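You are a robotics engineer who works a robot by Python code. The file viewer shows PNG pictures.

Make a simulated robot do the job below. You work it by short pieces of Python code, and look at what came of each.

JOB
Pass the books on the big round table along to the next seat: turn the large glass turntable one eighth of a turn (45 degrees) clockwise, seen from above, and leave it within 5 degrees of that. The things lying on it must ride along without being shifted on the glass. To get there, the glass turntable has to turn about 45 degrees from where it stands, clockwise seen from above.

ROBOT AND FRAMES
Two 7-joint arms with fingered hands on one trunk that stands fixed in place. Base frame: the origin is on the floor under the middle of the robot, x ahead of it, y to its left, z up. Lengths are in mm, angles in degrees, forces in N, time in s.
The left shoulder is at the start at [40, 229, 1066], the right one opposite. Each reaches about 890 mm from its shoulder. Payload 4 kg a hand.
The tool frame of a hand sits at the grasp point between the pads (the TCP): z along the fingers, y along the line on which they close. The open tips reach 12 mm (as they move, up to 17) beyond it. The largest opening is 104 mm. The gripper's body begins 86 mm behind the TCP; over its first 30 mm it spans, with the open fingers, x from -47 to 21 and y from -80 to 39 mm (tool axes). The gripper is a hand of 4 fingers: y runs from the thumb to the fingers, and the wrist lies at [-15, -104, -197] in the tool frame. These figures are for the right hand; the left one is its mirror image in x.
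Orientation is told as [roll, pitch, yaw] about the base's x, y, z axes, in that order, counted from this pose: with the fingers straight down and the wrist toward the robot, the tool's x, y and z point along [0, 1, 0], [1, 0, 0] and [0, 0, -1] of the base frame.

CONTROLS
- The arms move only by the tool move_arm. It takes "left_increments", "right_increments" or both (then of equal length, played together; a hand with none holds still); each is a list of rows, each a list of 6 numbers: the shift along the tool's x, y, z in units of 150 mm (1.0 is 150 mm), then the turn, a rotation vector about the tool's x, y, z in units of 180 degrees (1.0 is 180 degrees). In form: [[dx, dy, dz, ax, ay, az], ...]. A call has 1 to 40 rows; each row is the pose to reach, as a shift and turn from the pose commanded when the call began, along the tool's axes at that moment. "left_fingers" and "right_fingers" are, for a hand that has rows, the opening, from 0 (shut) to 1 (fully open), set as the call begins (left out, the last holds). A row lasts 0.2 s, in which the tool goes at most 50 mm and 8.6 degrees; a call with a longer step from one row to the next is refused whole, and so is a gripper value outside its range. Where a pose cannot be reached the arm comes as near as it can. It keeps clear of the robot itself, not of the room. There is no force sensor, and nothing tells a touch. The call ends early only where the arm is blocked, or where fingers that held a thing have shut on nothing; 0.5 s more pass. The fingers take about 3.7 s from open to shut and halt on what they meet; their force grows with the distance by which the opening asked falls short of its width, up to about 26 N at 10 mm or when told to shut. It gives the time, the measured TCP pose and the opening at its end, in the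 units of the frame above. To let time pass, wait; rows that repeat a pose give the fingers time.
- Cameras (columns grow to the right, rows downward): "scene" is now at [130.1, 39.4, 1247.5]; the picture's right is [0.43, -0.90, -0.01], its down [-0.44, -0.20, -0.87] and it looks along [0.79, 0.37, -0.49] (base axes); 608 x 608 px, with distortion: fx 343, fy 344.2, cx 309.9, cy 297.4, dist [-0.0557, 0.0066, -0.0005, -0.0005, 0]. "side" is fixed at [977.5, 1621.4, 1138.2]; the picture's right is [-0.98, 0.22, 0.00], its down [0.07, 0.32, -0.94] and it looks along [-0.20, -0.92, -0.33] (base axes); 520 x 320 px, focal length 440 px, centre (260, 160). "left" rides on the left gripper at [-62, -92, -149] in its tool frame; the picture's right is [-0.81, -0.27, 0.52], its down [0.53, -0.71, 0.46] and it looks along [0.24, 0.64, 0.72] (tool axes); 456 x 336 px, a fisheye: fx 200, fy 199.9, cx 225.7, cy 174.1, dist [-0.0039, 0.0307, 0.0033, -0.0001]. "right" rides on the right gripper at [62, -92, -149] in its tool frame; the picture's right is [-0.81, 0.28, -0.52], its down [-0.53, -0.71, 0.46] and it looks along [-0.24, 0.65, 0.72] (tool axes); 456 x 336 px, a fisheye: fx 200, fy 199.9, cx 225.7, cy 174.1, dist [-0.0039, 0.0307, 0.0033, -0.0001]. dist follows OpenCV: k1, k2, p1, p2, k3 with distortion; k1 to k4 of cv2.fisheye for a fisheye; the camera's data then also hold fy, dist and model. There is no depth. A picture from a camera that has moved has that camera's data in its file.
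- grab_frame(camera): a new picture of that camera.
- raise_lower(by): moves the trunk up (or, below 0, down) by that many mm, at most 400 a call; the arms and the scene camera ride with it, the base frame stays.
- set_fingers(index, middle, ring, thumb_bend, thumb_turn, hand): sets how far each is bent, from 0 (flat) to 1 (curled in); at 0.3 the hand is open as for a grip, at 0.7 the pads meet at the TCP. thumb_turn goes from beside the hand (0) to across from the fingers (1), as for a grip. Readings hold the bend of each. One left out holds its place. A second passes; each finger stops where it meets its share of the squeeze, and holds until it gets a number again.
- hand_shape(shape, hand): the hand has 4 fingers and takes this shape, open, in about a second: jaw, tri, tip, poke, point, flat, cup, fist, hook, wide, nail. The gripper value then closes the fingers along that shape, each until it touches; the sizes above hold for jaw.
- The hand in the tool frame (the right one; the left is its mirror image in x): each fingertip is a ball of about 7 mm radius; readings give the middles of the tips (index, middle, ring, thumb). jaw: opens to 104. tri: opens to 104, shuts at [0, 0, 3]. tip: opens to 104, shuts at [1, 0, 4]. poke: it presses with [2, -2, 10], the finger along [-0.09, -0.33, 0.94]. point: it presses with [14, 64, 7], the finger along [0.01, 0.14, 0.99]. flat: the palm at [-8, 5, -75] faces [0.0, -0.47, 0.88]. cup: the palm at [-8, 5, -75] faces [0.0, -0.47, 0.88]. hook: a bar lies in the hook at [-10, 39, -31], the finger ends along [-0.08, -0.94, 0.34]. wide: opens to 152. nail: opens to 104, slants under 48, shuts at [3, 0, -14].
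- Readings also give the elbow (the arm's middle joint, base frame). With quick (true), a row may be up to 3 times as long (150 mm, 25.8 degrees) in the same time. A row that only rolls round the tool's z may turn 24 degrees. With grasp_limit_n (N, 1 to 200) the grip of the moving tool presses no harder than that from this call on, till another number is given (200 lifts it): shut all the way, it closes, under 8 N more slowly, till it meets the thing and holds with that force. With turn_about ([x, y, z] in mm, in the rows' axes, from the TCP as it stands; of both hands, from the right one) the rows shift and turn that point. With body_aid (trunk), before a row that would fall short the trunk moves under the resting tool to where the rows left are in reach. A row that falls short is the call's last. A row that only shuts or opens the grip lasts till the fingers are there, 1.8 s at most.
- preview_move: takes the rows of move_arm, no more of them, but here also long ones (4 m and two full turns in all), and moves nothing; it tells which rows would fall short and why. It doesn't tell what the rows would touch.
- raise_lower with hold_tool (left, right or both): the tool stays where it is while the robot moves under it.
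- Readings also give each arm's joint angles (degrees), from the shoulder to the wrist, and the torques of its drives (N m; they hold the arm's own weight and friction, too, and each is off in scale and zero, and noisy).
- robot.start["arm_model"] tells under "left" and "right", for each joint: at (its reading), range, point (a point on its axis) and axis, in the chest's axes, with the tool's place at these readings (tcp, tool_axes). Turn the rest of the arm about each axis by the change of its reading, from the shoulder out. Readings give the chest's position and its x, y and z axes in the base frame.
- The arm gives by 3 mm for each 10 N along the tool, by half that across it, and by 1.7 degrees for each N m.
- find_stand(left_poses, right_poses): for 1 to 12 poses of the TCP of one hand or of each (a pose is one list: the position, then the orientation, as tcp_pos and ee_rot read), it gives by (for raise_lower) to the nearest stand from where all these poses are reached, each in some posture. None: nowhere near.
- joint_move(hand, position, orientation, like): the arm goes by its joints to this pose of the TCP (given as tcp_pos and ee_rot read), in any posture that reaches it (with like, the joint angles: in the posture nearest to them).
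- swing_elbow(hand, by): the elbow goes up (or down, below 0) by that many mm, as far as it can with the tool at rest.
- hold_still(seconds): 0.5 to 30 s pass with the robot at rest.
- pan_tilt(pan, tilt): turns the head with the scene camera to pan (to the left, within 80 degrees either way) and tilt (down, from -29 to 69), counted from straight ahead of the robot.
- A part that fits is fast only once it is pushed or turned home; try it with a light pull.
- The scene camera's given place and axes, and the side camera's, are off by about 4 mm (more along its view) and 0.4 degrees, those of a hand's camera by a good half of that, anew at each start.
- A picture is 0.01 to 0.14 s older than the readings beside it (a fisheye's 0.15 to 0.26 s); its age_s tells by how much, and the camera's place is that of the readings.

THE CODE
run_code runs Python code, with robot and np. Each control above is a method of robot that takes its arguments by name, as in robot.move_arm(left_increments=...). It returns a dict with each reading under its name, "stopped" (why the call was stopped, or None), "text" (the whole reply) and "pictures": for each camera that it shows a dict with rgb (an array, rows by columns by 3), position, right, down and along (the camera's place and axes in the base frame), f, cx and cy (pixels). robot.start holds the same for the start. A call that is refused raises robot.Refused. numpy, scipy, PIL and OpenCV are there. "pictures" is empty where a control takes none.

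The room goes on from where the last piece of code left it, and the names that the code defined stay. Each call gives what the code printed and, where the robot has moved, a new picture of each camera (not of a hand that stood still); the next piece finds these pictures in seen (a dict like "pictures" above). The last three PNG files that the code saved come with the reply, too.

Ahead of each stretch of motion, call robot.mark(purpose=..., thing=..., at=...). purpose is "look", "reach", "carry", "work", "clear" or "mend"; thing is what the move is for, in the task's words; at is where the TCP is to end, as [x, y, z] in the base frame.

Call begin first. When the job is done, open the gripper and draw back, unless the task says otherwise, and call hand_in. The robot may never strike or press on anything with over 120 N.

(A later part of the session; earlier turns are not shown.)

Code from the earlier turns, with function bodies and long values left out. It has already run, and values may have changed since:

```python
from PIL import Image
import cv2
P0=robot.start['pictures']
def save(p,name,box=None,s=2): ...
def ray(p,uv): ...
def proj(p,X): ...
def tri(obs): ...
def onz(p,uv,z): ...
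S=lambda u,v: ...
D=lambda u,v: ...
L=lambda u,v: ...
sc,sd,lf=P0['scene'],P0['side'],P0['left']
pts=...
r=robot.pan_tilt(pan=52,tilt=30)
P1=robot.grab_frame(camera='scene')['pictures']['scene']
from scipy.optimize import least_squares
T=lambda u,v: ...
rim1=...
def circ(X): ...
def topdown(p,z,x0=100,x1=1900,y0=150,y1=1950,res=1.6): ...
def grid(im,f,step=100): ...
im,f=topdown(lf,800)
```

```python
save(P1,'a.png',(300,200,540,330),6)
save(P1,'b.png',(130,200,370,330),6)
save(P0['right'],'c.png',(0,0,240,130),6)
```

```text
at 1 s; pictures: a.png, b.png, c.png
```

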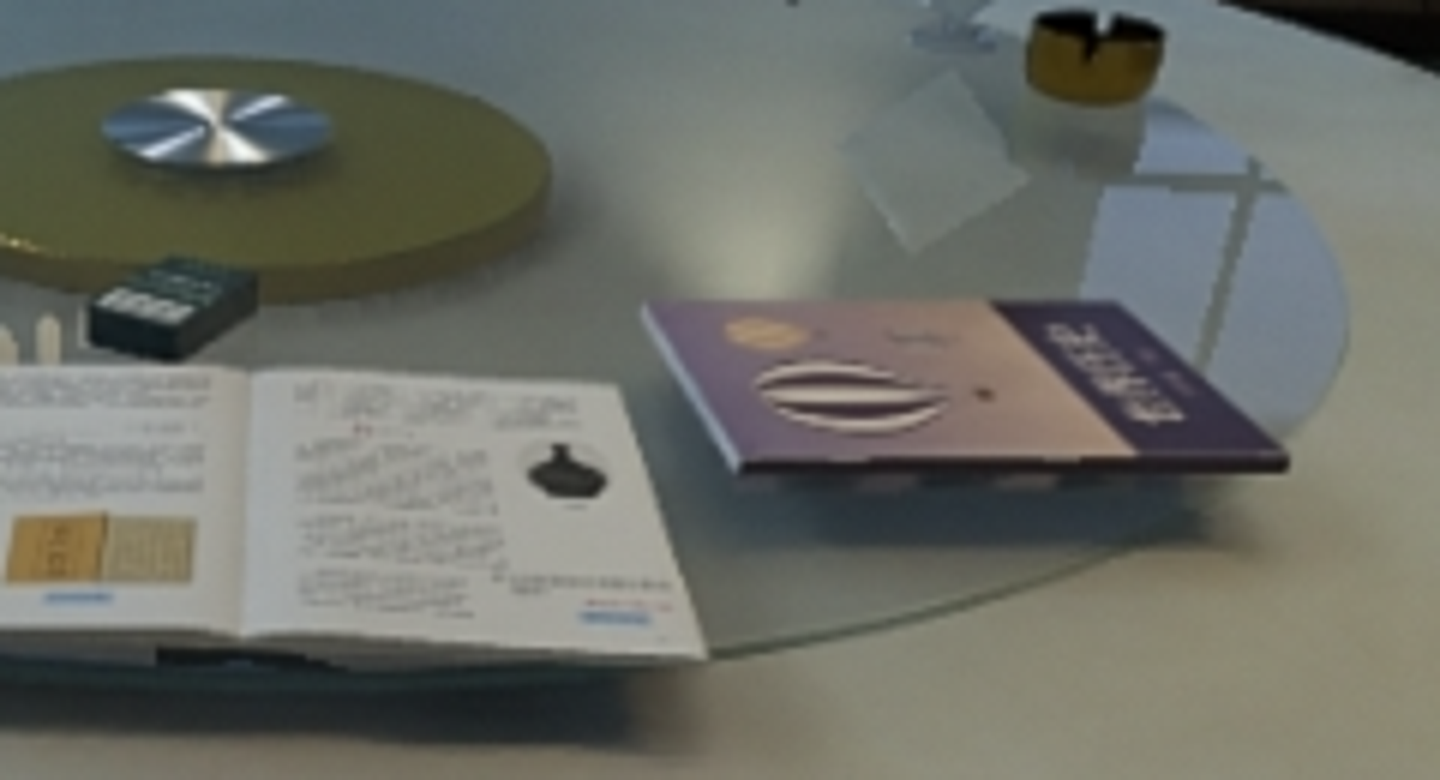

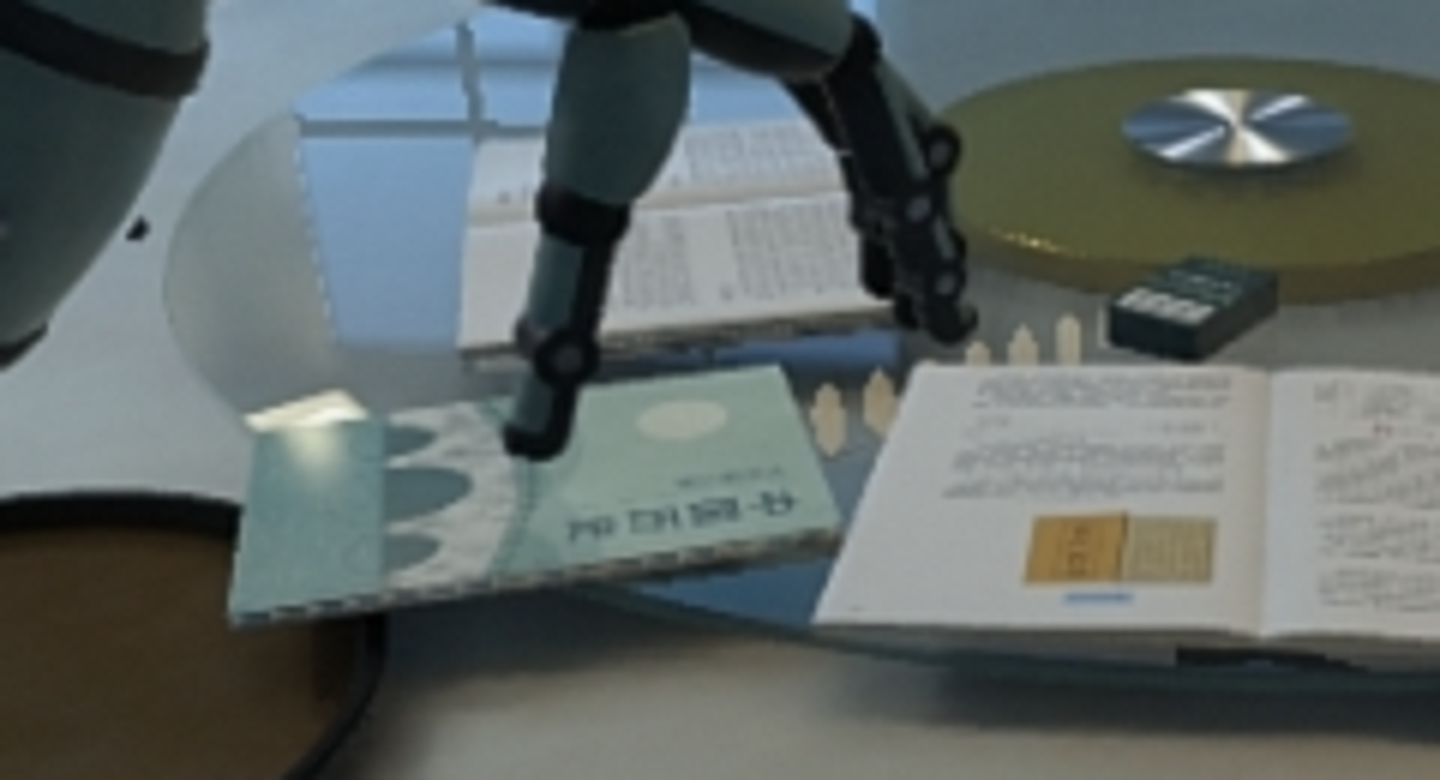

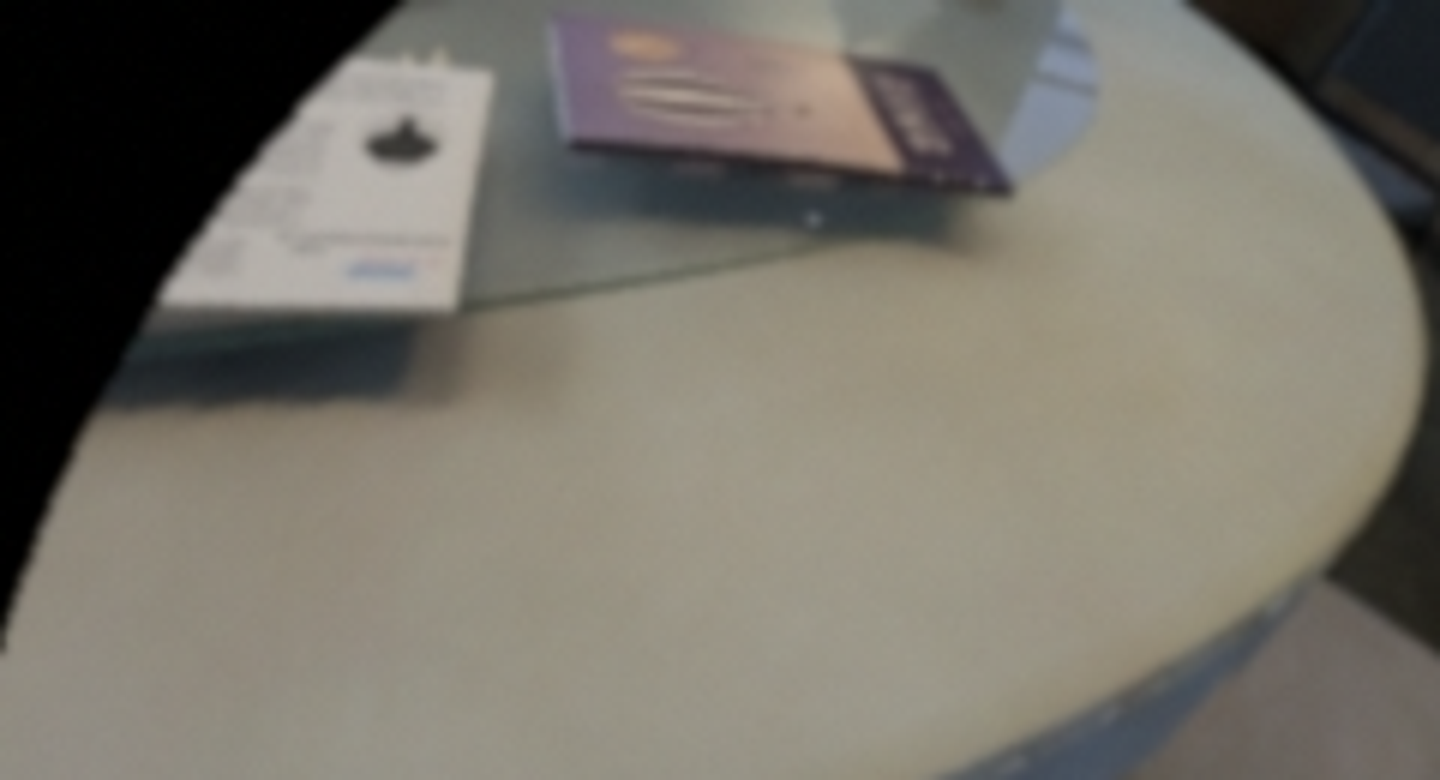

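```python
from scipy.spatial.transform import Rotation as Rot, Slerp
Z=lambda u,v,x0,y0,s:np.array([(u+.5)/s-.5+x0,(v+.5)/s-.5+y0])
A=lambda u,v:Z(u,v,300,200,6);B=lambda u,v:Z(u,v,130,200,6);Rr=lambda u,v:Z(u,v,0,0,6)
rt=P0['right']
for p,n in ((sc,'scene'),(P1,'scene'),(sd,'side'),(lf,'left'),(rt,'right')): p['cam']=n
pts['hub']+=[(P1,A(217,128))]
pts['purple near-left']+=[(P1,A(741,459)),(rt,Rr(572,138))]
pts['purple far-left']+=[(P1,A(644,301)),(rt,Rr(553,14))]
pts['purple far-right']+=[(P1,A(1116,300)),(rt,Rr(932,66))]
pts['purple near-right']+=[(P1,A(1290,455)),(rt,Rr(1014,184))]
pts['open near-right']+=[(P1,A(708,657)),(rt,Rr(457,309))]
pts['open far-right']+=[(P1,A(617,383)),(rt,Rr(493,71))]
pts['open far-left']+=[(P1,B(916,364))]
pts['open near-left']+=[(P1,B(814,623))]
pts['green far-right']+=[(P1,B(777,365))]
pts['green near-right']+=[(P1,B(841,524))]
pts['green near-left']=[(P1,B(229,612)),(lf,L(488,972))]
rimobs=[(P1,A(*a)) for a in [(760,646),(900,617),(1040,570),(1130,532),(1320,398),(1350,318),(1325,240),(1240,152)]]+[(P1,B(*a)) for a in [(165,280),(195,368),(215,170),(400,48)]]+[(rt,Rr(*a)) for a in [(520,300),(660,278),(780,251),(1070,148),(1101,80)]]+[(sd,D(*a)) for a in [(20,372),(130,354),(450,331),(540,331)]]+[(lf,L(*a)) for a in [(719,300),(700,242),(610,189)]]
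def adj(p,q):
    p2=dict(p);M=np.stack([p['right'],p['down'],p['along']],1)
    p2['position']=p['position']+M@q[:3];M2=M@Rot.from_rotvec(np.radians(q[3:])).as_matrix()
    p2['right'],p2['down'],p2['along']=M2.T;return p2
cams=['scene','side','left','right'];sig={'scene':[3,3,5,.3,.3,.3],'side':[3,3,5,.3,.3,.3],'left':[2,2,3,.25,.25,.25],'right':[2,2,3,.25,.25,.25]}
def BA():
    names=list(pts)
    def F(x):
        Q={c:x[6*i:6*i+6] for i,c in enumerate(cams)};X=x[26:].reshape(-1,3);Rg,zg=x[24:26]
        r=[Q[c]/sig[c] for c in cams]
        for n,Xi in zip(names,X):
            for p,uv in pts[n]: r.append((proj(adj(p,Q[p['cam']]),Xi)-uv)/.5)
        for p,uv in rimobs:
            p2=adj(p,Q[p['cam']]);Y=onz(p2,uv,zg);a=np.arctan2(Y[1]-X[0,1],Y[0]-X[0,0])
            u=proj(p2,[[X[0,0]+Rg*np.cos(a+d),X[0,1]+Rg*np.sin(a+d),zg] for d in (0,.002)]);t=u[1]-u[0];t/=np.linalg.norm(t);e=uv-u[0]
            r.append([(t[0]*e[1]-t[1]*e[0])/.6])
        r.append((X[1:5,2]-X[1:5,2].mean())/.5);r.append((X[5:9,2]-X[5:9,2].mean())/1.5)
        return np.concatenate(r)
    x0=np.concatenate([np.zeros(24),[700,795]]+[tri(pts[n])[0] for n in names])
    s=least_squares(F,x0);x=s.x;sd_=np.sqrt(np.diag(np.linalg.inv(s.jac.T@s.jac)))
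    print('rms',np.sqrt((s.fun**2).mean()),'R,z',x[24:26],sd_[24:29])
    Q={c:x[6*i:6*i+6] for i,c in enumerate(cams)};X=dict(zip(names,x[26:].reshape(-1,3)))
    for c in cams: print(c,np.round(Q[c],2).tolist())
    for n in names: d=X[n]-X['hub'];print(n,X[n],round(np.hypot(*d[:2])),round(np.degrees(np.arctan2(d[1],d[0]))%360,1))
    return Q,X,x[24],x[25]
Q,X0,Rg,zg=BA()
R0=np.array([[0,1,0],[1,0,0],[0,0,-1.]]).T
def Rm(rpy): return Rot.from_euler('xyz',rpy,degrees=True).as_matrix()@R0
def rows_from(p0,R_0,poses):
    return [list(R_0.T@(p-p0)/150)+list(Rot.from_matrix(R_0.T@R).as_rotvec()/np.pi) for p,R in poses]
C=X0['hub'][:2]
cur=(np.array(r['left_tcp_pos']),Rm(r['left_ee_rot']))
tip=np.array([8,80,0.])
for pit,h0,h1 in [(-10,35,20),(-10,40,-5),(-15,40,-5),(-15,45,0),(-5,35,10)]:
    poses=[]
    for s in np.linspace(0,1,10):
        a=np.radians(251-45*s);R=Rm([0,pit,h0+(h1-h0)*s]);poses.append((np.array([C[0]+668*np.cos(a),C[1]+668*np.sin(a),zg+5])-R@tip,R))
    print(pit,h0,h1,poses[0][0],poses[-1][0],robot.preview_move(left_increments=rows_from(*cur,poses))['text'])
```

```text
rms 0.6695790142979424 R,z [699.6 797.2] [2.  2.2 2.7 3.3 2.3]
scene [3.31, 0.18, 10.74, 0.26, 0.24, 0.19]
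side [0.48, -1.01, -3.87, -0.28, 0.2, -0.13]
left [0.71, 0.88, -1.11, -0.25, 0.06, -0.08]
right [-0.23, 0.23, -2.84, -0.26, -0.11, 0.09]
hub [1052.  1104.9  799.8] 0 0.0
purple near-left [887.7 557.3 807.1] 572 253.3
purple far-left [1006.8  705.6  806.9] 402 263.5
purple far-right [1215.1  544.1  806.9] 584 286.2
purple near-right [1094.6  393.9  807. ] 712 273.4
open near-right [738.1 465.3 803.4] 712 243.9
open far-right [917.4 654.1 802.9] 470 253.4
open far-left [646.7 906.2 803.8] 451 206.1
open near-left [469.  717.3 804.4] 700 213.6
green far-right [590.8 948.2 805.9] 487 198.8
green near-right [519.8 775.6 806.7] 626 211.8
open2 [700.7 961.2 805.9] 380 202.3
green near-left [276.8 860.4 815.4] 813 197.5
-10 35 20 [774.6 421.6 788.3] [380.3 777.6 788.3] left hand would fall short: row 1, 2 (row 1: joint 1, 2 at its end (1 is at the shoulder); short by 67.0 mm and 5.0 degrees; another posture of the arm reaches the last pose; with body_aid the robot looks for a place from which the rows are in reach)
left fingertips at the last pose, as now bent (base frame): [[436.0, 791.0, 796.0], [431.0, 808.0, 795.0], [425.0, 824.0, 799.0], [325.0, 758.0, 776.0]]
-10 40 -5 [779.3 416.6 788.3] [372.4 811.  788.3] left hand would fall short: row 1, 2 (row 1: joint 1, 2 at its end (1 is at the shoulder); short by 76.0 mm and 6.0 degrees; another posture of the arm reaches the last pose; with body_aid the robot looks for a place from which the rows are in reach)
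left fingertips at the last pose, as now bent (base frame): [[428.0, 800.0, 796.0], [431.0, 816.0, 795.0], [433.0, 833.0, 799.0], [314.0, 816.0, 776.0]]
-15 40 -5 [780.4 417.5 781.4] [373.9 810.9 781.4] every row is in reach
left fingertips at the last pose, as now bent (base frame): [[429.0, 800.0, 794.0], [432.0, 816.0, 793.0], [433.0, 833.0, 797.0], [317.0, 815.0, 764.0]]
-15 45 0 [785.5 413.  781.4] [374.3 804.1 781.4] every row is in reach
left fingertips at the last pose, as now bent (base frame): [[430.0, 798.0, 794.0], [431.0, 815.0, 793.0], [431.0, 832.0, 797.0], [317.0, 804.0, 764.0]]
-5 35 10 [773.8 421.1 795.2] [374.5 790.4 795.2] every row is in reach
left fingertips at the last pose, as now bent (base frame): [[432.0, 794.0, 797.0], [430.0, 811.0, 797.0], [428.0, 828.0, 801.0], [316.0, 780.0, 788.0]]
at 1 s; pictures: scene, side
```

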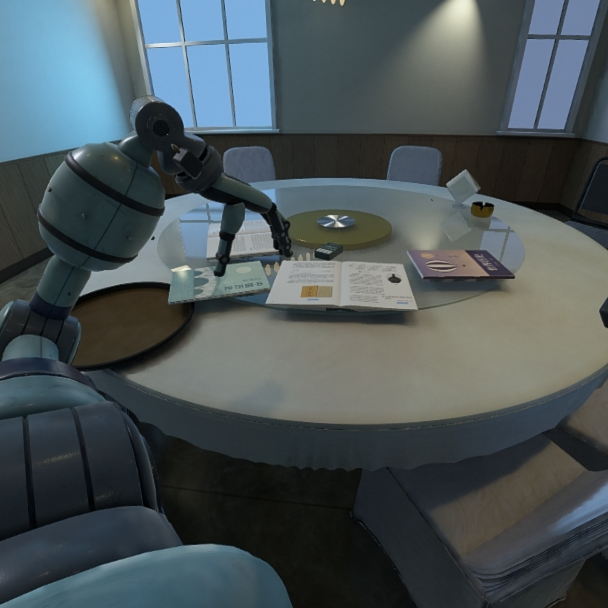

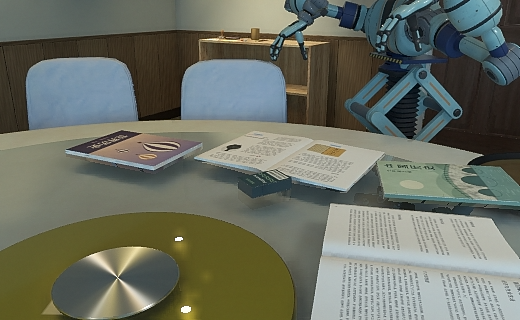

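```python
robot.mark(purpose="reach",thing="glass turntable",at=[780,418,790])
r=robot.set_fingers(index=0.22,middle=0.22,ring=0.22,thumb_bend=0.1,thumb_turn=0.0,hand='left')
def show(r):
    for k in ['stopped','clock','left_tcp_pos','left_ee_rot','left_bend','left_fingertips','left_joint angles','left_joint torques','left_elbow','chest position','right_tcp_pos']: print(k,r.get(k))
    p=np.array(r['left_tcp_pos']);R=Rm(r['left_ee_rot']);print('tips',(p+np.array(r['left_fingertips'])@R.T).round(1).tolist())
show(r)
```

```text
stopped None
clock 3.3
left_tcp_pos [343.9, 517.6, 1024.9]
left_ee_rot [0.2, 0.1, 0.1]
left_bend [0.22, 0.22, 0.22, 0.1, 0.41]
left_fingertips [[-7.6, 68.2, -1.9], [11.5, 71.4, 2.4], [28.2, 70.5, -3.8], [-82.3, -66.0, -36.7]]
left_joint angles [-17.7, 71.0, 66.9, 119.0, 85.2, -103.9, 11.6]
left_joint torques [3.5, 15.01, 6.81, 2.1, -0.36, 0.52, 0.11]
left_elbow [24.3, 561.9, 981.0]
chest position [14.3, 0.9, 1066.2]
right_tcp_pos [506.3, 32.0, 949.5]
tips [[412.1, 510.1, 1026.7], [415.3, 529.2, 1022.4], [414.4, 545.9, 1028.7], [278.1, 435.1, 1061.4]]
at 3 s; pictures: scene, left, side
```

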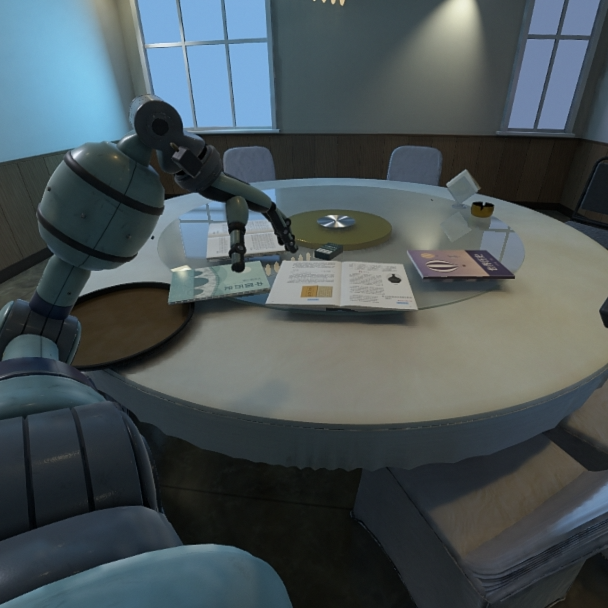

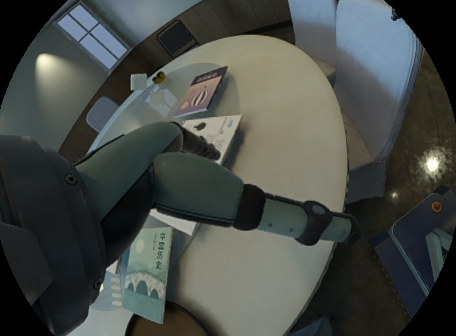

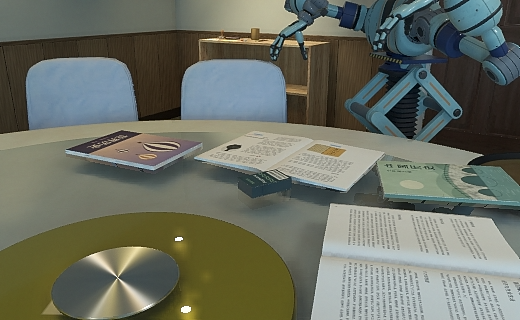

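```python
g=robot.grab_frame(camera='left');print(g['text'])
AM=robot.start['arm_model']['left']
def FK(q,rd):
    Rr_=np.eye(3);t=np.zeros(3);Ps=[];As=[]
    for qi,q0,pt,ax in zip(q,AM['at'],AM['point'],AM['axis']):
        pt=np.array(pt);ax=np.array(ax);Ps.append(Rr_@pt+t);As.append(Rr_@ax)
        Ri=Rot.from_rotvec(ax*np.radians(qi-q0)).as_matrix();t=Rr_@(pt-Ri@pt)+t;Rr_=Rr_@Ri
    M=np.array(rd['chest axes']).T;c=np.array(rd['chest position'])
    return M@(Rr_@np.array(AM['tcp'])+t)+c,M@Rr_@np.array(AM['tool_axes']).T,np.array(Ps)@M.T+c,np.array(As)@M.T
print(FK(r['left_joint angles'],r)[0])
tip=np.array([11.5,71.4,2.4])
def tippose(a,rad,z,rpy):
    R=Rm(rpy);a=np.radians(a);return np.array([C[0]+rad*np.cos(a),C[1]+rad*np.sin(a),z])-R@tip,R
for pit in (-8,-12,-16):
  for h0 in (35,40,45):
    out=[]
    for s in (0,.5,1,1.1):
        p,R=tippose(251.5-45*s,670,802,[0,pit,h0-45*s]);w=p+R@[15,-104,-197];out.append(round(np.linalg.norm(w-[40,229,1066])))
    print(pit,h0,out)
```

```text
taken
[ 330.   517.9 1030.6]
-8 35 [652, 508, 658, 713]
-8 40 [659, 500, 641, 695]
-8 45 [668, 494, 624, 678]
-12 35 [643, 501, 658, 714]
-12 40 [651, 492, 640, 696]
-12 45 [661, 486, 623, 678]
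-16 35 [636, 495, 660, 717]
-16 40 [645, 487, 641, 697]
-16 45 [656, 480, 622, 678]
at 3 s; pictures: none, as the robot has not moved
```

```python
cur=(np.array(r['left_tcp_pos']),Rm(r['left_ee_rot']))
print(robot.preview_move(left_increments=[[0,0,0,0,0,0]])['text'])
def ease(n): s=np.arange(1,n+1)/n;return (1-np.cos(np.pi*s))/2
def bez(p0,p1,p2,p3,s): return (1-s)**3*p0+3*s*(1-s)**2*p1+3*s*s*(1-s)*p2+s**3*p3
a0,rad,pit,h0,h1=251.5,668,-12,34,2
goal=tippose(a0,rad,zg+7+22,[0,pit,h0])
sl=Slerp([0,1],Rot.from_matrix([cur[1],goal[1]]))
for c1,c2 in [([100,-20,-70],[-100,10,50]),([60,-20,-100],[-120,10,50]),([140,-30,-50],[-60,10,70])]:
    app=[(bez(cur[0],cur[0]+c1,goal[0]+c2,goal[0],s),sl(s).as_matrix()) for s in ease(18)]
    arc=[tippose(a0-47*s,rad,zg+1,[0,pit,h0+(h1-h0)*s]) for s in np.linspace(0,1,16)]
    print(max(np.linalg.norm(np.diff([a[0] for a in app],axis=0),axis=1)),robot.preview_move(left_increments=rows_from(*cur,app+arc))['text'])
print(goal[0])
```

```text
every row is in reach
left fingertips at the last pose, as now bent (base frame): [[412.0, 509.0, 1027.0], [415.0, 528.0, 1023.0], [413.0, 545.0, 1029.0], [278.0, 435.0, 1062.0]]
49.97886493096504 left hand would fall short: row 14, 15, 16, 17, 18, 19, 20, 21 (row 14: joint 1, 2 at its end (1 is at the shoulder); short by 17.0 mm and 1.0 degrees; another posture of the arm reaches the last pose; with body_aid the robot looks for a place from which the rows are in reach)
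left fingertips at the last pose, as now bent (base frame): [[441.0, 808.0, 802.0], [444.0, 827.0, 799.0], [441.0, 844.0, 804.0], [305.0, 729.0, 808.0]]
50.702327691805486 every row is in reach
left fingertips at the last pose, as now bent (base frame): [[441.0, 808.0, 802.0], [444.0, 827.0, 799.0], [441.0, 844.0, 804.0], [305.0, 729.0, 808.0]]
50.50849751814957 left hand would fall short: row 14, 15, 16, 17, 18, 19, 20, 21 (row 14: joint 1, 2 at its end (1 is at the shoulder); short by 25.0 mm and 2.0 degrees; another posture of the arm reaches the last pose; with body_aid the robot looks for a place from which the rows are in reach)
left fingertips at the last pose, as now bent (base frame): [[441.0, 808.0, 802.0], [444.0, 827.0, 799.0], [441.0, 844.0, 804.0], [305.0, 729.0, 808.0]]
[788.1 422.6 813.7]
at 3 s; pictures: scene, side
```

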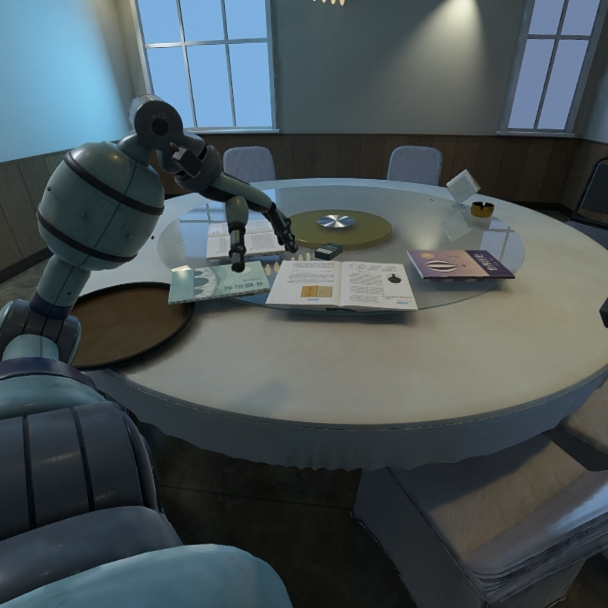

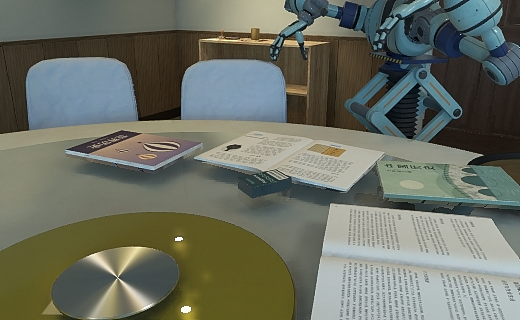

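```python
rol=5
goal=tippose(a0,rad,zg+7+20,[rol,pit,h0])
tips=np.array(r['left_fingertips'])
print('tips at goal',goal[0]+tips@goal[1].T)
sl=Slerp([0,1],Rot.from_matrix([cur[1],goal[1]]))
c1,c2=[45,-45,-125],[-120,-5,55]
app=[(bez(cur[0],cur[0]+c1,goal[0]+c2,goal[0],s),sl(1-(1-s)**1.5).as_matrix()) for s in ease(20)]
arc=[tippose(a0-47*s,rad,zg+1,[rol,pit,h0+(h1-h0)*s]) for s in np.linspace(0,1,16)]
t=robot.preview_move(left_increments=rows_from(*cur,app+arc))['text'];print(t)
if t.startswith('every row'):
    robot.mark(purpose="reach",thing="glass turntable",at=goal[0].round().tolist())
    r=robot.move_arm(left_increments=rows_from(*cur,app));show(r);cmd=goal;r_hover=r
    print(cmd[0])
```

```text
tips at goal [[847.8 453.3 826. ]
 [840.  471.5 824.2]
 [829.  483.4 831.4]
 [777.5 312.4 825.7]]
every row is in reach
left fingertips at the last pose, as now bent (base frame): [[442.0, 807.0, 800.0], [444.0, 827.0, 799.0], [440.0, 843.0, 805.0], [306.0, 726.0, 800.0]]
stopped None
clock 8.9
left_tcp_pos [788.3, 420.7, 812.3]
left_ee_rot [5.2, -12.0, 34.0]
left_bend [0.22, 0.22, 0.22, 0.12, 0.0]
left_fingertips [[-7.6, 68.2, -1.9], [11.5, 71.4, 2.4], [28.2, 70.5, -3.8], [-107.9, -40.9, -86.7]]
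left_joint angles [65.0, 23.3, -34.4, 45.9, 5.5, -66.2, 42.9]
left_joint torques [21.14, 2.76, 4.49, 7.84, -0.84, 0.36, 0.14]
left_elbow [344.2, 349.9, 952.6]
chest position [14.8, 0.9, 1066.2]
right_tcp_pos [506.1, 31.8, 949.1]
tips [[847.7, 451.4, 827.7], [839.9, 469.6, 825.8], [828.9, 481.5, 833.2], [806.4, 293.8, 878.7]]
[788.4 422.6 810.7]
at 9 s; pictures: scene, left, side
```

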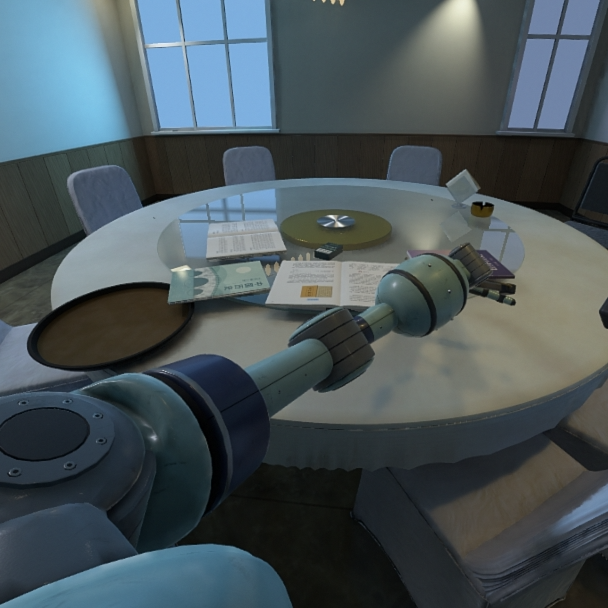

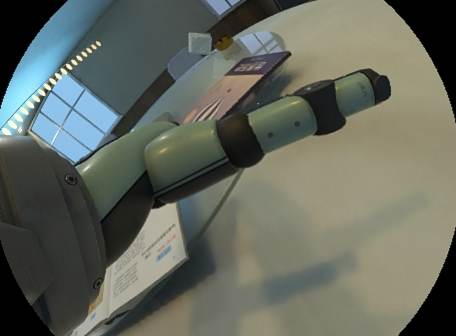

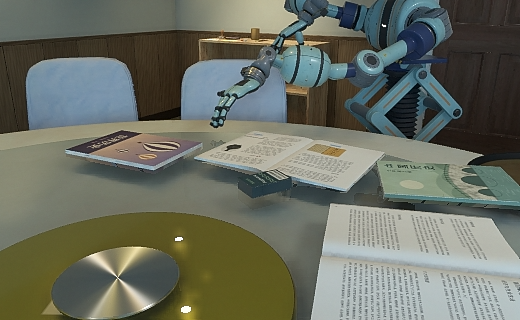

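```python
P2=dict(seen)
for k in P2:P2[k]['cam']=k
def over(p,name,box,s,rd=None,extra=[]):
    p2=adj(p,Q[p['cam']]);im=Image.fromarray(p['rgb']).crop(box);im=np.array(im.resize((im.width*s,im.height*s),Image.BICUBIC))
    def dot(X,c):
        if (X-p2['position'])@p2['along']<=0:return
        u=(proj(p2,X)+.5-box[:2])*s-.5
        if np.abs(u).max()<5000: cv2.circle(im,(int(round(u[0])),int(round(u[1]))),2,c,-1)
    for X in list(X0.values())+extra:dot(X,(255,0,0))
    for a in np.radians(np.arange(0,360,2)):dot(np.array([C[0]+Rg*np.cos(a),C[1]+Rg*np.sin(a),zg]),(0,255,0))
    if rd:
        for X in np.array(rd['left_tcp_pos'])+np.array(rd['left_fingertips'])@Rm(rd['left_ee_rot']).T:dot(X,(255,255,0))
    Image.fromarray(im).save(name)
over(P2['left'],'a.png',(100,30,340,320),4,r)
over(P2['side'],'b.png',(150,70,310,170),8,r)
over(P2['scene'],'c.png',(20,160,400,380),4,r)
```

```text
at 9 s; pictures: a.png, b.png, c.png
```

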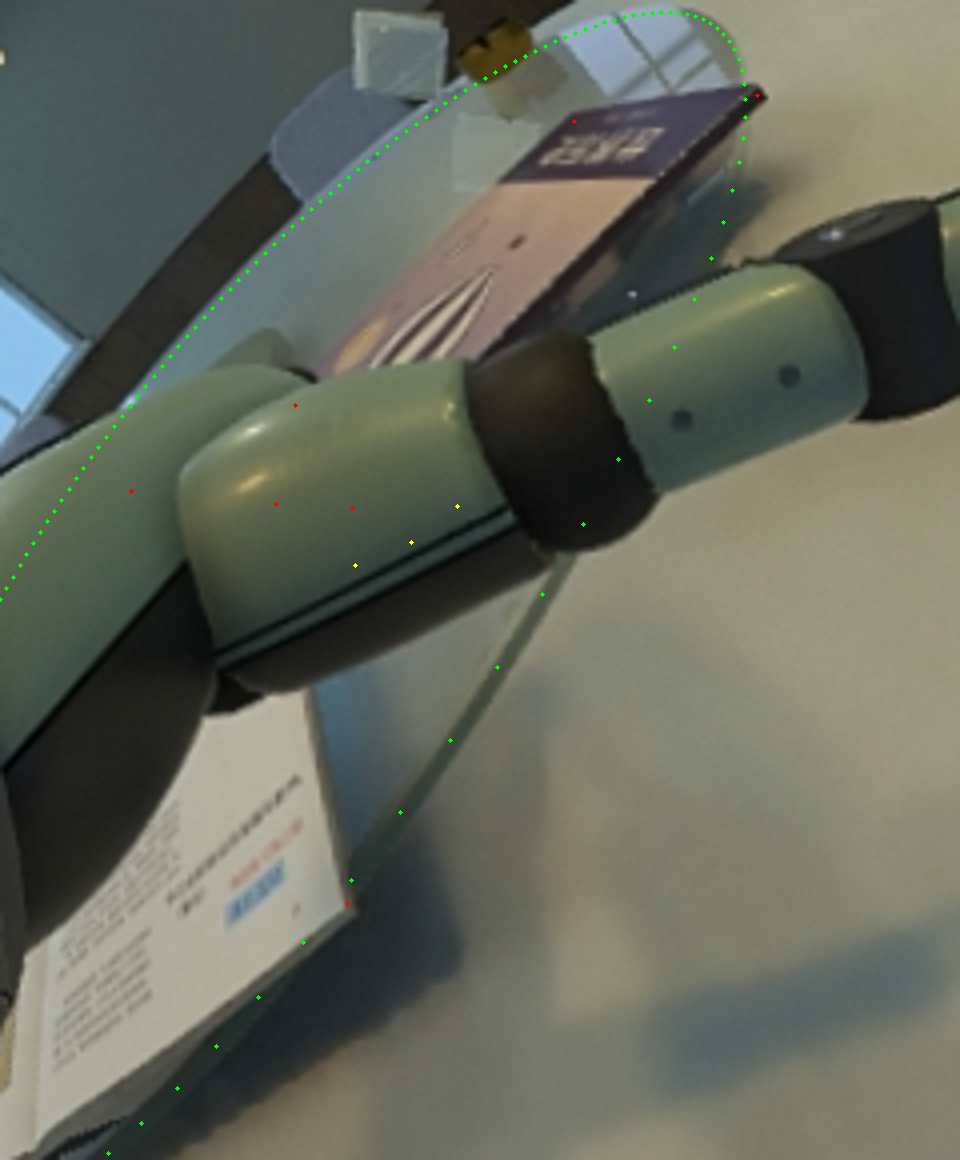

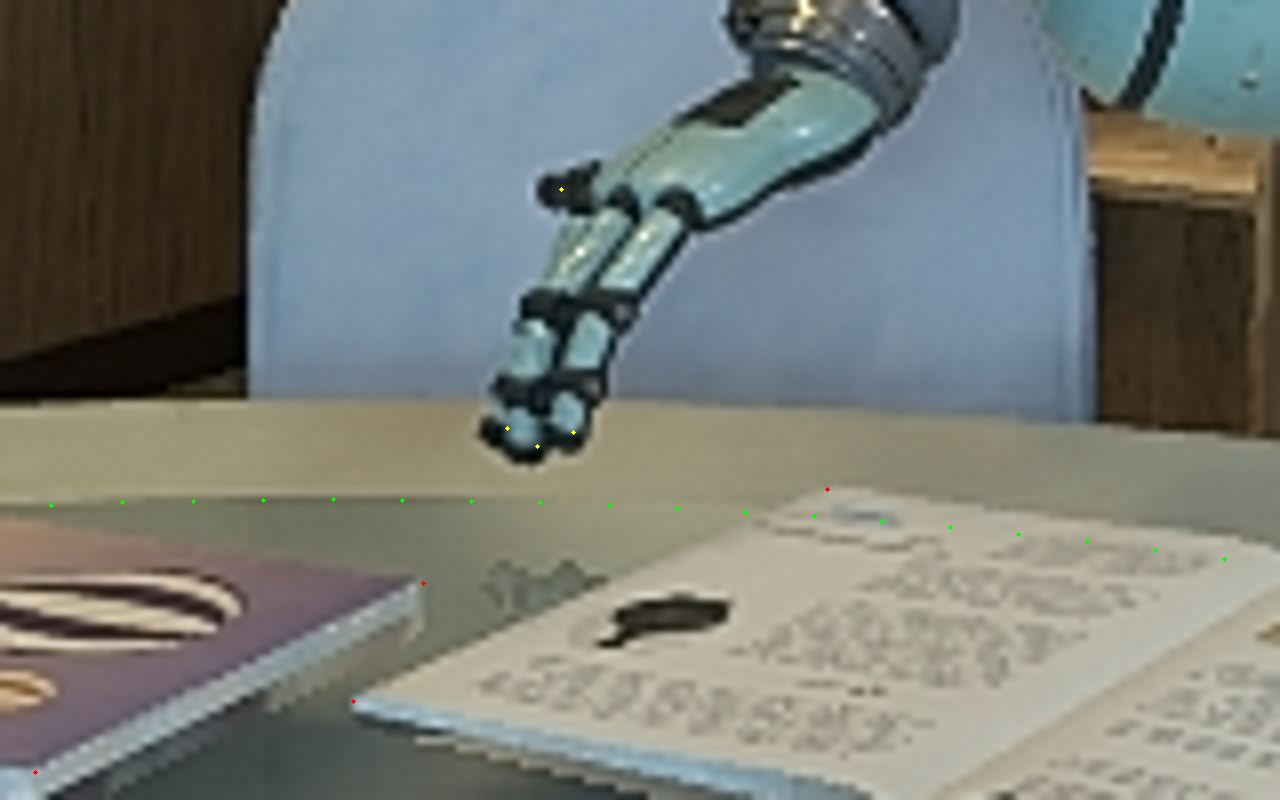

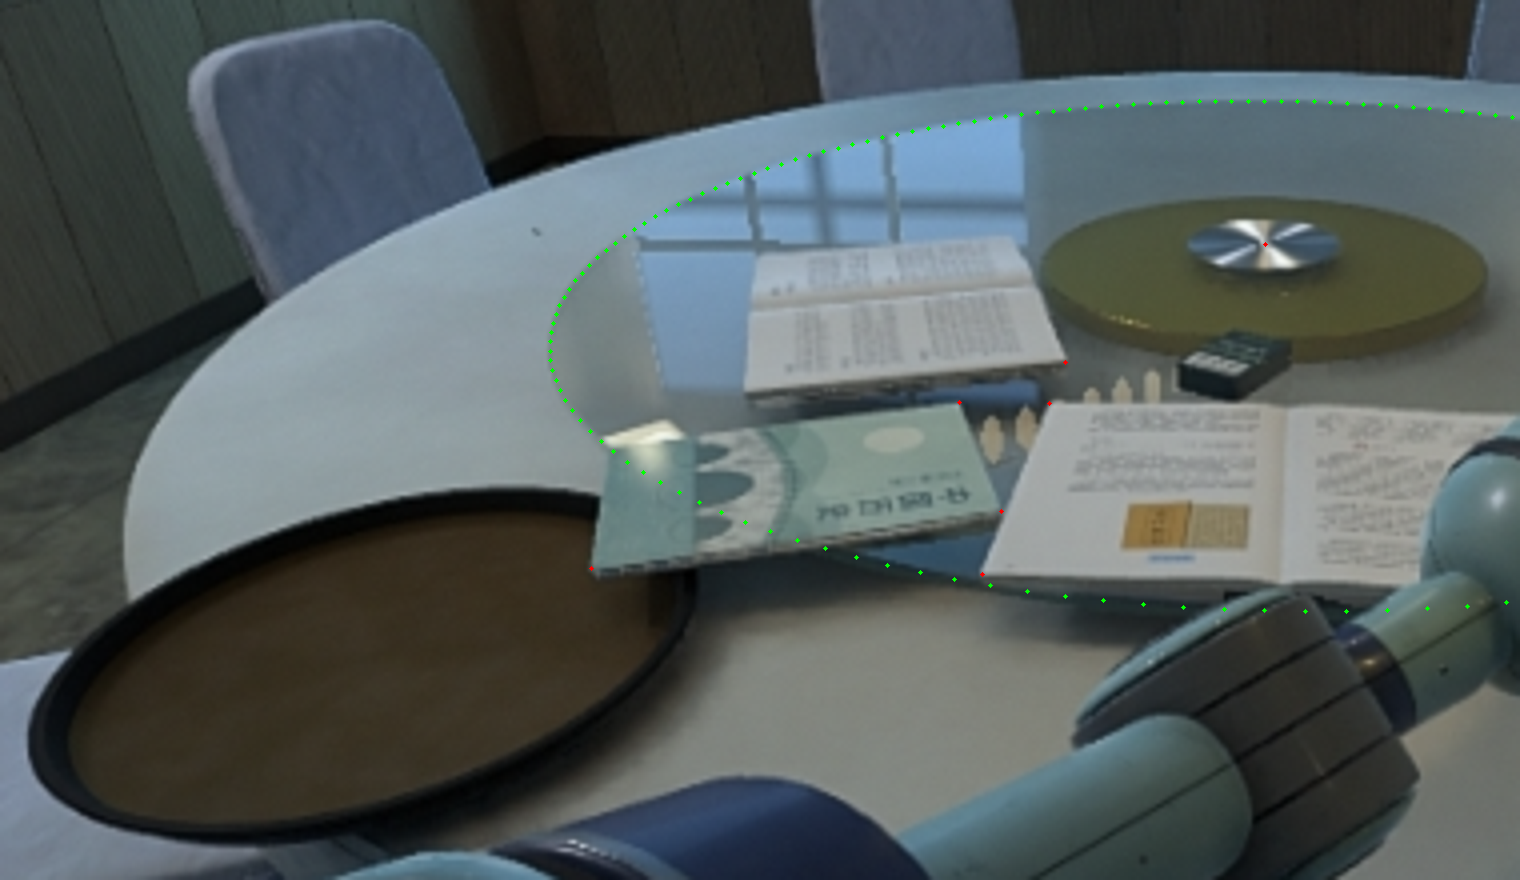

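```python
E=lambda u,v:Z(u,v,20,160,4)
s2=P2['scene']
trayobs=[(s2,E(*a)) for a in [(27,735),(100,620),(250,540),(470,486),(590,494),(697,590),(640,690),(230,842),(70,800)]]+[(lf,L(*a)) for a in [(376,1000),(392,958),(520,910),(580,945),(628,1000)]]+[(sd,D(*a)) for a in [(1170,408),(1200,390),(1250,382),(1295,382)]]
def fitring(obs,x0):
    def F(x):
        out=[]
        for p,uv in obs:
            p2=adj(p,Q[p['cam']]);Y=onz(p2,uv,x[2]);a=np.arctan2(Y[1]-x[1],Y[0]-x[0])
            u=proj(p2,[[x[0]+x[3]*np.cos(a+d),x[1]+x[3]*np.sin(a+d),x[2]] for d in (0,.002)]);t=u[1]-u[0];t/=np.linalg.norm(t);e=uv-u[0]
            out.append(t[0]*e[1]-t[1]*e[0])
        return out
    s=least_squares(F,x0);return s.x,s.fun
print(fitring(trayobs,[150,930,780,200]))
H=lambda u,v:Z(u,v,100,30,4)
l2=P2['left']
pts['open near-right']+=[(l2,H(349,906))]
pts['purple near-right']+=[(l2,H(758,85))]
pts['purple far-right']+=[(l2,H(573,114))]
rimobs+=[(l2,H(*a)) for a in [(553,566),(490,664),(440,738),(390,808),(742,62),(690,9)]]
Qb,Xb,Rb,zb=BA()
```

```text
(array([161.3, 923.1, 787. , 188.9]), array([-0. ,  1.1,  0.1,  0.5, -0.3,  0.1,  1.8,  1.7, -1.5,  0.3, -0.1, -1.3, -0.4, -0.4,  0. ,  0.3,  0.2, -0.3]))
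rms 0.7343519495975994 R,z [700.  799.8] [1.7 1.7 1.8 2.8 1.9]
scene [3.63, -0.16, 10.08, 0.34, 0.3, 0.19]
side [-1.46, -1.93, -4.82, -0.24, 0.23, -0.01]
left [1.28, 1.77, 1.06, -0.08, -0.08, 0.08]
right [0.21, -0.03, -3.32, -0.2, -0.02, 0.19]
hub [1054.2 1104.4  801.6] 0 0.0
purple near-left [888.8 556.5 809.1] 572 253.2
purple far-left [1008.3  704.8  809. ] 402 263.4
purple far-right [1216.8  542.9  809.1] 585 286.1
purple near-right [1095.9  392.6  809.1] 713 273.4
open near-right [738.6 464.  804.3] 714 243.8
open far-right [918.9 653.4 804.7] 471 253.3
open far-left [648.4 906.2 805.1] 452 206.0
open near-left [470.3 717.1 805.5] 701 213.6
green far-right [592.6 948.3 807.1] 487 198.7
green near-right [521.3 775.5 807.9] 626 211.7
open2 [702.4 961.  807.1] 380 202.2
green near-left [278.7 859.9 816.6] 813 197.5
at 9 s; pictures: none, as the robot has not moved
```

```python
Q,X0,Rg,zg=Qb,Xb,Rb,zb;C=X0['hub'][:2]
rol=7
zp=zg+7-5
gl=tippose(a0,rad,zp,[rol,pit,h0])
def line(a,b,n):
    sl=Slerp([0,1],Rot.from_matrix([a[1],b[1]]));return [(a[0]+(b[0]-a[0])*s,sl(s).as_matrix()) for s in ease(n)]
robot.mark(purpose="reach",thing="glass turntable",at=gl[0].round().tolist())
r=robot.move_arm(left_increments=rows_from(*cmd,line(cmd,gl,5)));cmd=gl;show(r);print(cmd[0])
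def force(r,ref):
    _,_,Ps,As=FK(r['left_joint angles'],r);pt=np.array(r['left_tcp_pos'])+Rm(r['left_ee_rot'])@tip
    J=np.cross(As,(pt-Ps)/1000);d=np.array(r['left_joint torques'])-ref['left_joint torques']
    return -np.linalg.lstsq(J,d,rcond=None)[0],d
print(force(r,r_hover))
```

```text
stopped None
clock 10.4
left_tcp_pos [790.1, 421.5, 789.3]
left_ee_rot [7.2, -12.2, 33.9]
left_bend [0.2, 0.22, 0.22, 0.15, 0.0]
left_fingertips [[-7.5, 71.0, -3.4], [11.9, 74.0, 1.5], [28.2, 70.5, -3.8], [-107.9, -41.3, -86.5]]
left_joint angles [65.1, 21.5, -35.5, 41.3, 3.3, -63.5, 44.0]
left_joint torques [19.71, 1.25, 3.54, 7.08, -0.47, 0.25, 0.14]
left_elbow [346.1, 337.8, 947.5]
chest position [14.3, 0.8, 1066.2]
right_tcp_pos [505.6, 32.7, 950.0]
tips [[851.7, 453.4, 806.7], [843.4, 471.8, 804.9], [830.7, 481.9, 811.3], [809.7, 292.6, 851.2]]
[790.7 422.1 787.9]
(array([-0.8,  1.1,  2.4]), array([-1.4, -1.5, -1. , -0.8,  0.4, -0.1,  0. ]))
at 10 s; pictures: scene, left, side
```

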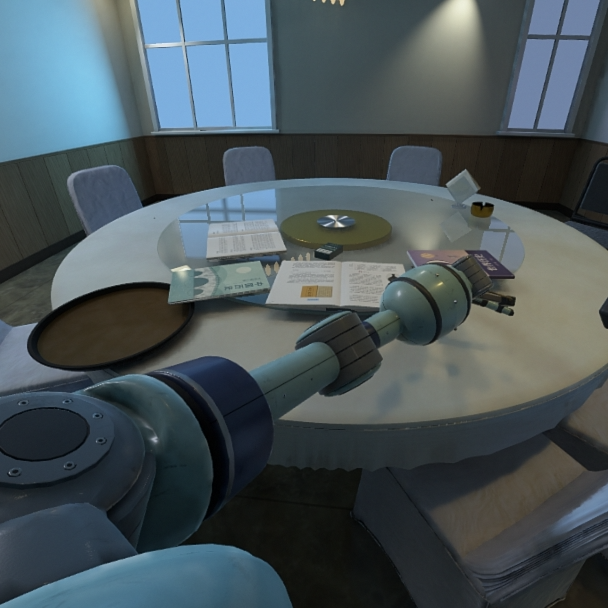

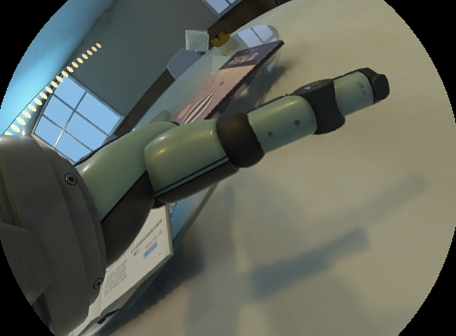

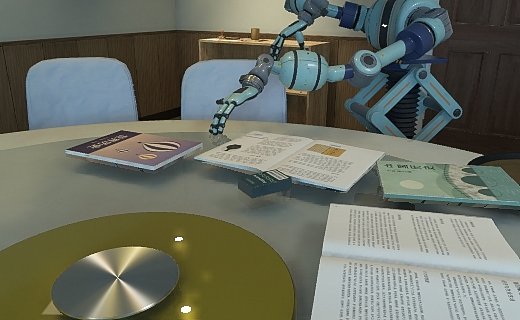

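```python
def polar(p,z,r0=360,r1=700,a0_=120,a1_=320,da=.1):
    p2=adj(p,Q[p['cam']]);aa=np.radians(np.arange(a0_,a1_,da));rr=np.arange(r0,r1,1.5)
    AA,RR=np.meshgrid(aa,rr);X=np.stack([C[0]+RR*np.cos(AA),C[1]+RR*np.sin(AA),np.full_like(AA,z)],-1).reshape(-1,3)
    c=X-p2['position'];cz=c@p2['along'];u=(c@p2['right']/cz*p['f']+p['cx']).reshape(AA.shape).astype('f');v=(c@p2['down']/cz*p['f']+p['cy']).reshape(AA.shape).astype('f')
    ok=(u>2)&(u<517)&(v>2)&(v<317)&(cz.reshape(AA.shape)>0)
    return cv2.remap(p['rgb'],u,v,cv2.INTER_LINEAR).astype('f'),ok
ref,refok=polar(sd,807)
def turned(p):
    p['cam']='side';im,ok=polar(p,807);best=[]
    for k in range(-30,600):
        a=np.roll(ref,-k,1);m=np.roll(refok,-k,1)&ok;m=m[::3,::2]
        x=a[::3,::2][m];y=im[::3,::2][m];x=x-x.mean(0);y=y-y.mean(0)
        best.append(((x*y).sum()/np.sqrt((x*x).sum()*(y*y).sum()),k*.1))
    return max(best)
zp=zg+7-10
def arcpose(t,z=None): return tippose(a0-t,rad,zp if z is None else z,[rol,pit,h0+(h1-h0)*t/45])
path=line(cmd,arcpose(0),2)+[arcpose(2.5*s) for s in ease(7)]
robot.mark(purpose="work",thing="glass turntable",at=arcpose(45)[0].round().tolist())
r=robot.move_arm(left_increments=rows_from(*cmd,path));cmd=path[-1];show(r);print(cmd[0]);print(force(r,r_hover))
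print(turned(robot.grab_frame(camera='side')['pictures']['side']))
```

```text
stopped None
clock 12.7
left_tcp_pos [762.1, 432.0, 786.7]
left_ee_rot [6.8, -12.9, 32.5]
left_bend [0.21, 0.21, 0.22, 0.12, 0.0]
left_fingertips [[-7.0, 70.8, -2.7], [9.0, 73.6, -1.6], [29.4, 69.7, -4.9], [-107.9, -42.1, -87.1]]
left_joint angles [57.6, 27.7, -33.6, 56.5, 5.2, -67.9, 43.7]
left_joint torques [17.23, 3.15, 4.75, 5.35, -0.29, -0.27, 0.03]
left_elbow [319.3, 371.6, 920.3]
chest position [14.0, 0.5, 1066.2]
right_tcp_pos [505.5, 32.4, 950.1]
tips [[823.9, 462.7, 804.3], [817.4, 477.6, 805.7], [802.5, 491.6, 810.4], [776.7, 302.0, 849.2]]
[761.8 433.6 782.9]
(array([-2.1, -2.2,  5.6]), array([-3.9,  0.4,  0.3, -2.5,  0.6, -0.6, -0.1]))
(np.float32(0.96748406), 1.6)
at 13 s; pictures: scene, left, side
```

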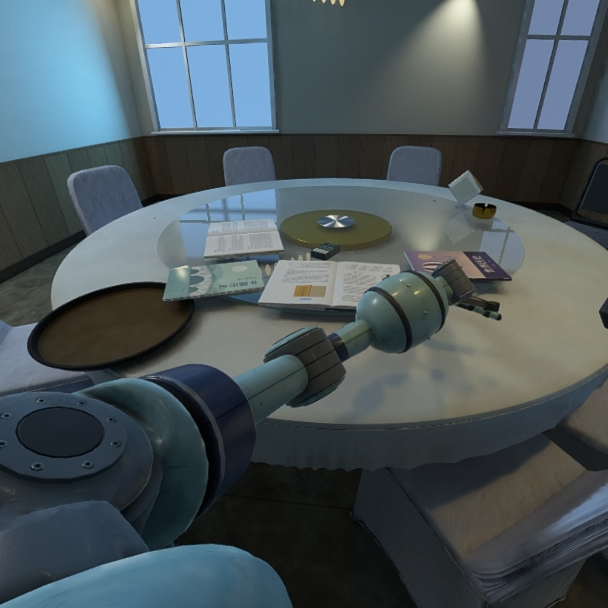

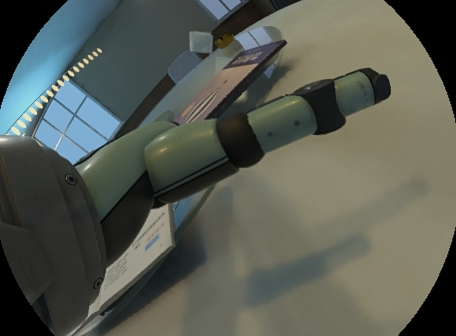

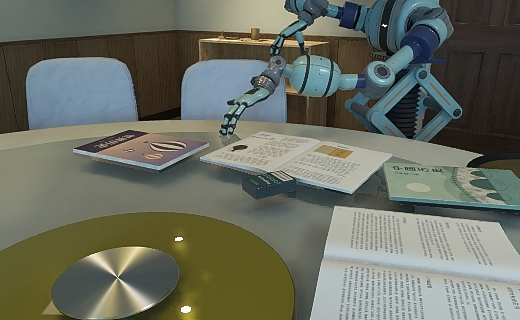

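```python
zp=zg+7-16
path=line(cmd,arcpose(2.5),2)+[arcpose(2.5+6*s) for s in ease(14)]
r=robot.move_arm(left_increments=rows_from(*cmd,path));cmd=path[-1];show(r);print(cmd[0]);print(force(r,r_hover))
print(turned(robot.grab_frame(camera='side')['pictures']['side']))
```

```text
stopped None
clock 16.4
left_tcp_pos [694.7, 465.1, 788.7]
left_ee_rot [6.9, -14.3, 28.2]
left_bend [0.22, 0.21, 0.22, 0.11, 0.0]
left_fingertips [[-10.9, 69.2, -2.0], [11.1, 73.5, 2.4], [29.4, 69.7, -4.9], [-107.7, -41.7, -88.0]]
left_joint angles [45.4, 41.0, -30.7, 78.5, 12.3, -70.6, 43.2]
left_joint torques [9.23, 3.24, 3.31, 2.9, 1.29, -1.0, -0.1]
left_elbow [249.0, 443.3, 895.4]
chest position [12.5, 0.1, 1065.6]
right_tcp_pos [504.5, 30.2, 948.6]
tips [[758.9, 487.0, 806.4], [752.4, 508.8, 805.8], [738.9, 521.2, 814.1], [698.4, 333.8, 850.5]]
[694.5 466.1 776.9]
(array([ 3.6, -3.1, 13. ]), array([-11.9,   0.5,  -1.2,  -4.9,   2.1,  -1.4,  -0.2]))
(np.float32(0.94447976), 7.6000000000000005)
at 17 s; pictures: scene, left, side
```

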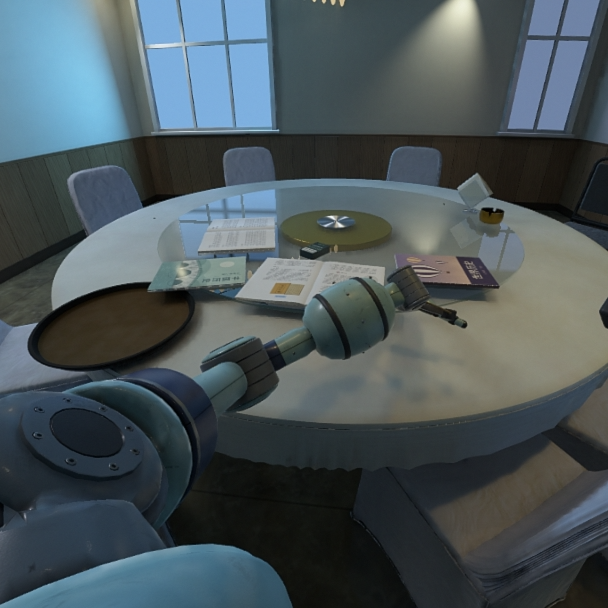

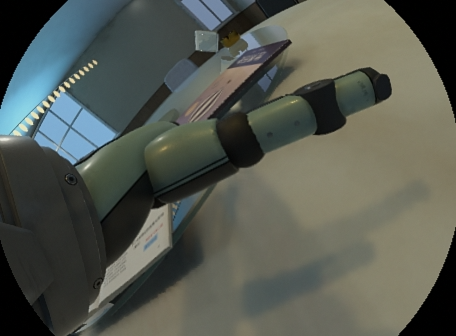

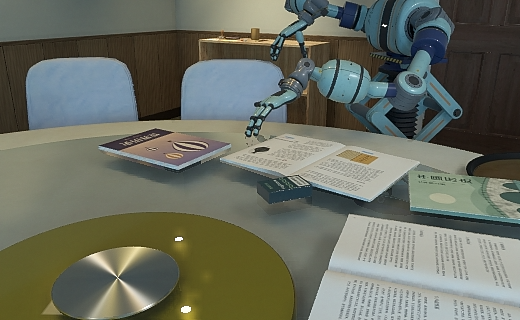

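```python
def trap(n,k):
    v=np.ones(n);u=np.sin(np.pi/2*(np.arange(k)+.5)/k);v[:k]=u;v[-k:]=u[::-1];return np.cumsum(v)/v.sum()
path=[arcpose(8.5+21.5*s) for s in trap(33,8)]
t=robot.preview_move(left_increments=rows_from(*cmd,path+[arcpose(x) for x in range(32,49,2)]))['text'];print(t)
if t.startswith('every row'):
    r=robot.move_arm(left_increments=rows_from(*cmd,path));cmd=path[-1];show(r);print(cmd[0])
    print(turned(robot.grab_frame(camera='side')['pictures']['side']))
```

```text
Traceback (most recent call last):
  File "code16", line 5, in <module>
    t=robot.preview_move(left_increments=rows_from(*cmd,path+[arcpose(x) for x in range(32,49,2)]))['text'];print(t)
      ~~~~~~~~~~~~~~~~~~^^^^^^^^^^^^^^^^^^^^^^^^^^^^^^^^^^^^^^^^^^^^^^^^^^^^^^^^^^^^^^^^^^^^^^^^^^^
Refused: the rows must be a list of 1 to 40 entries
at 17 s; pictures: none, as the robot has not moved
```

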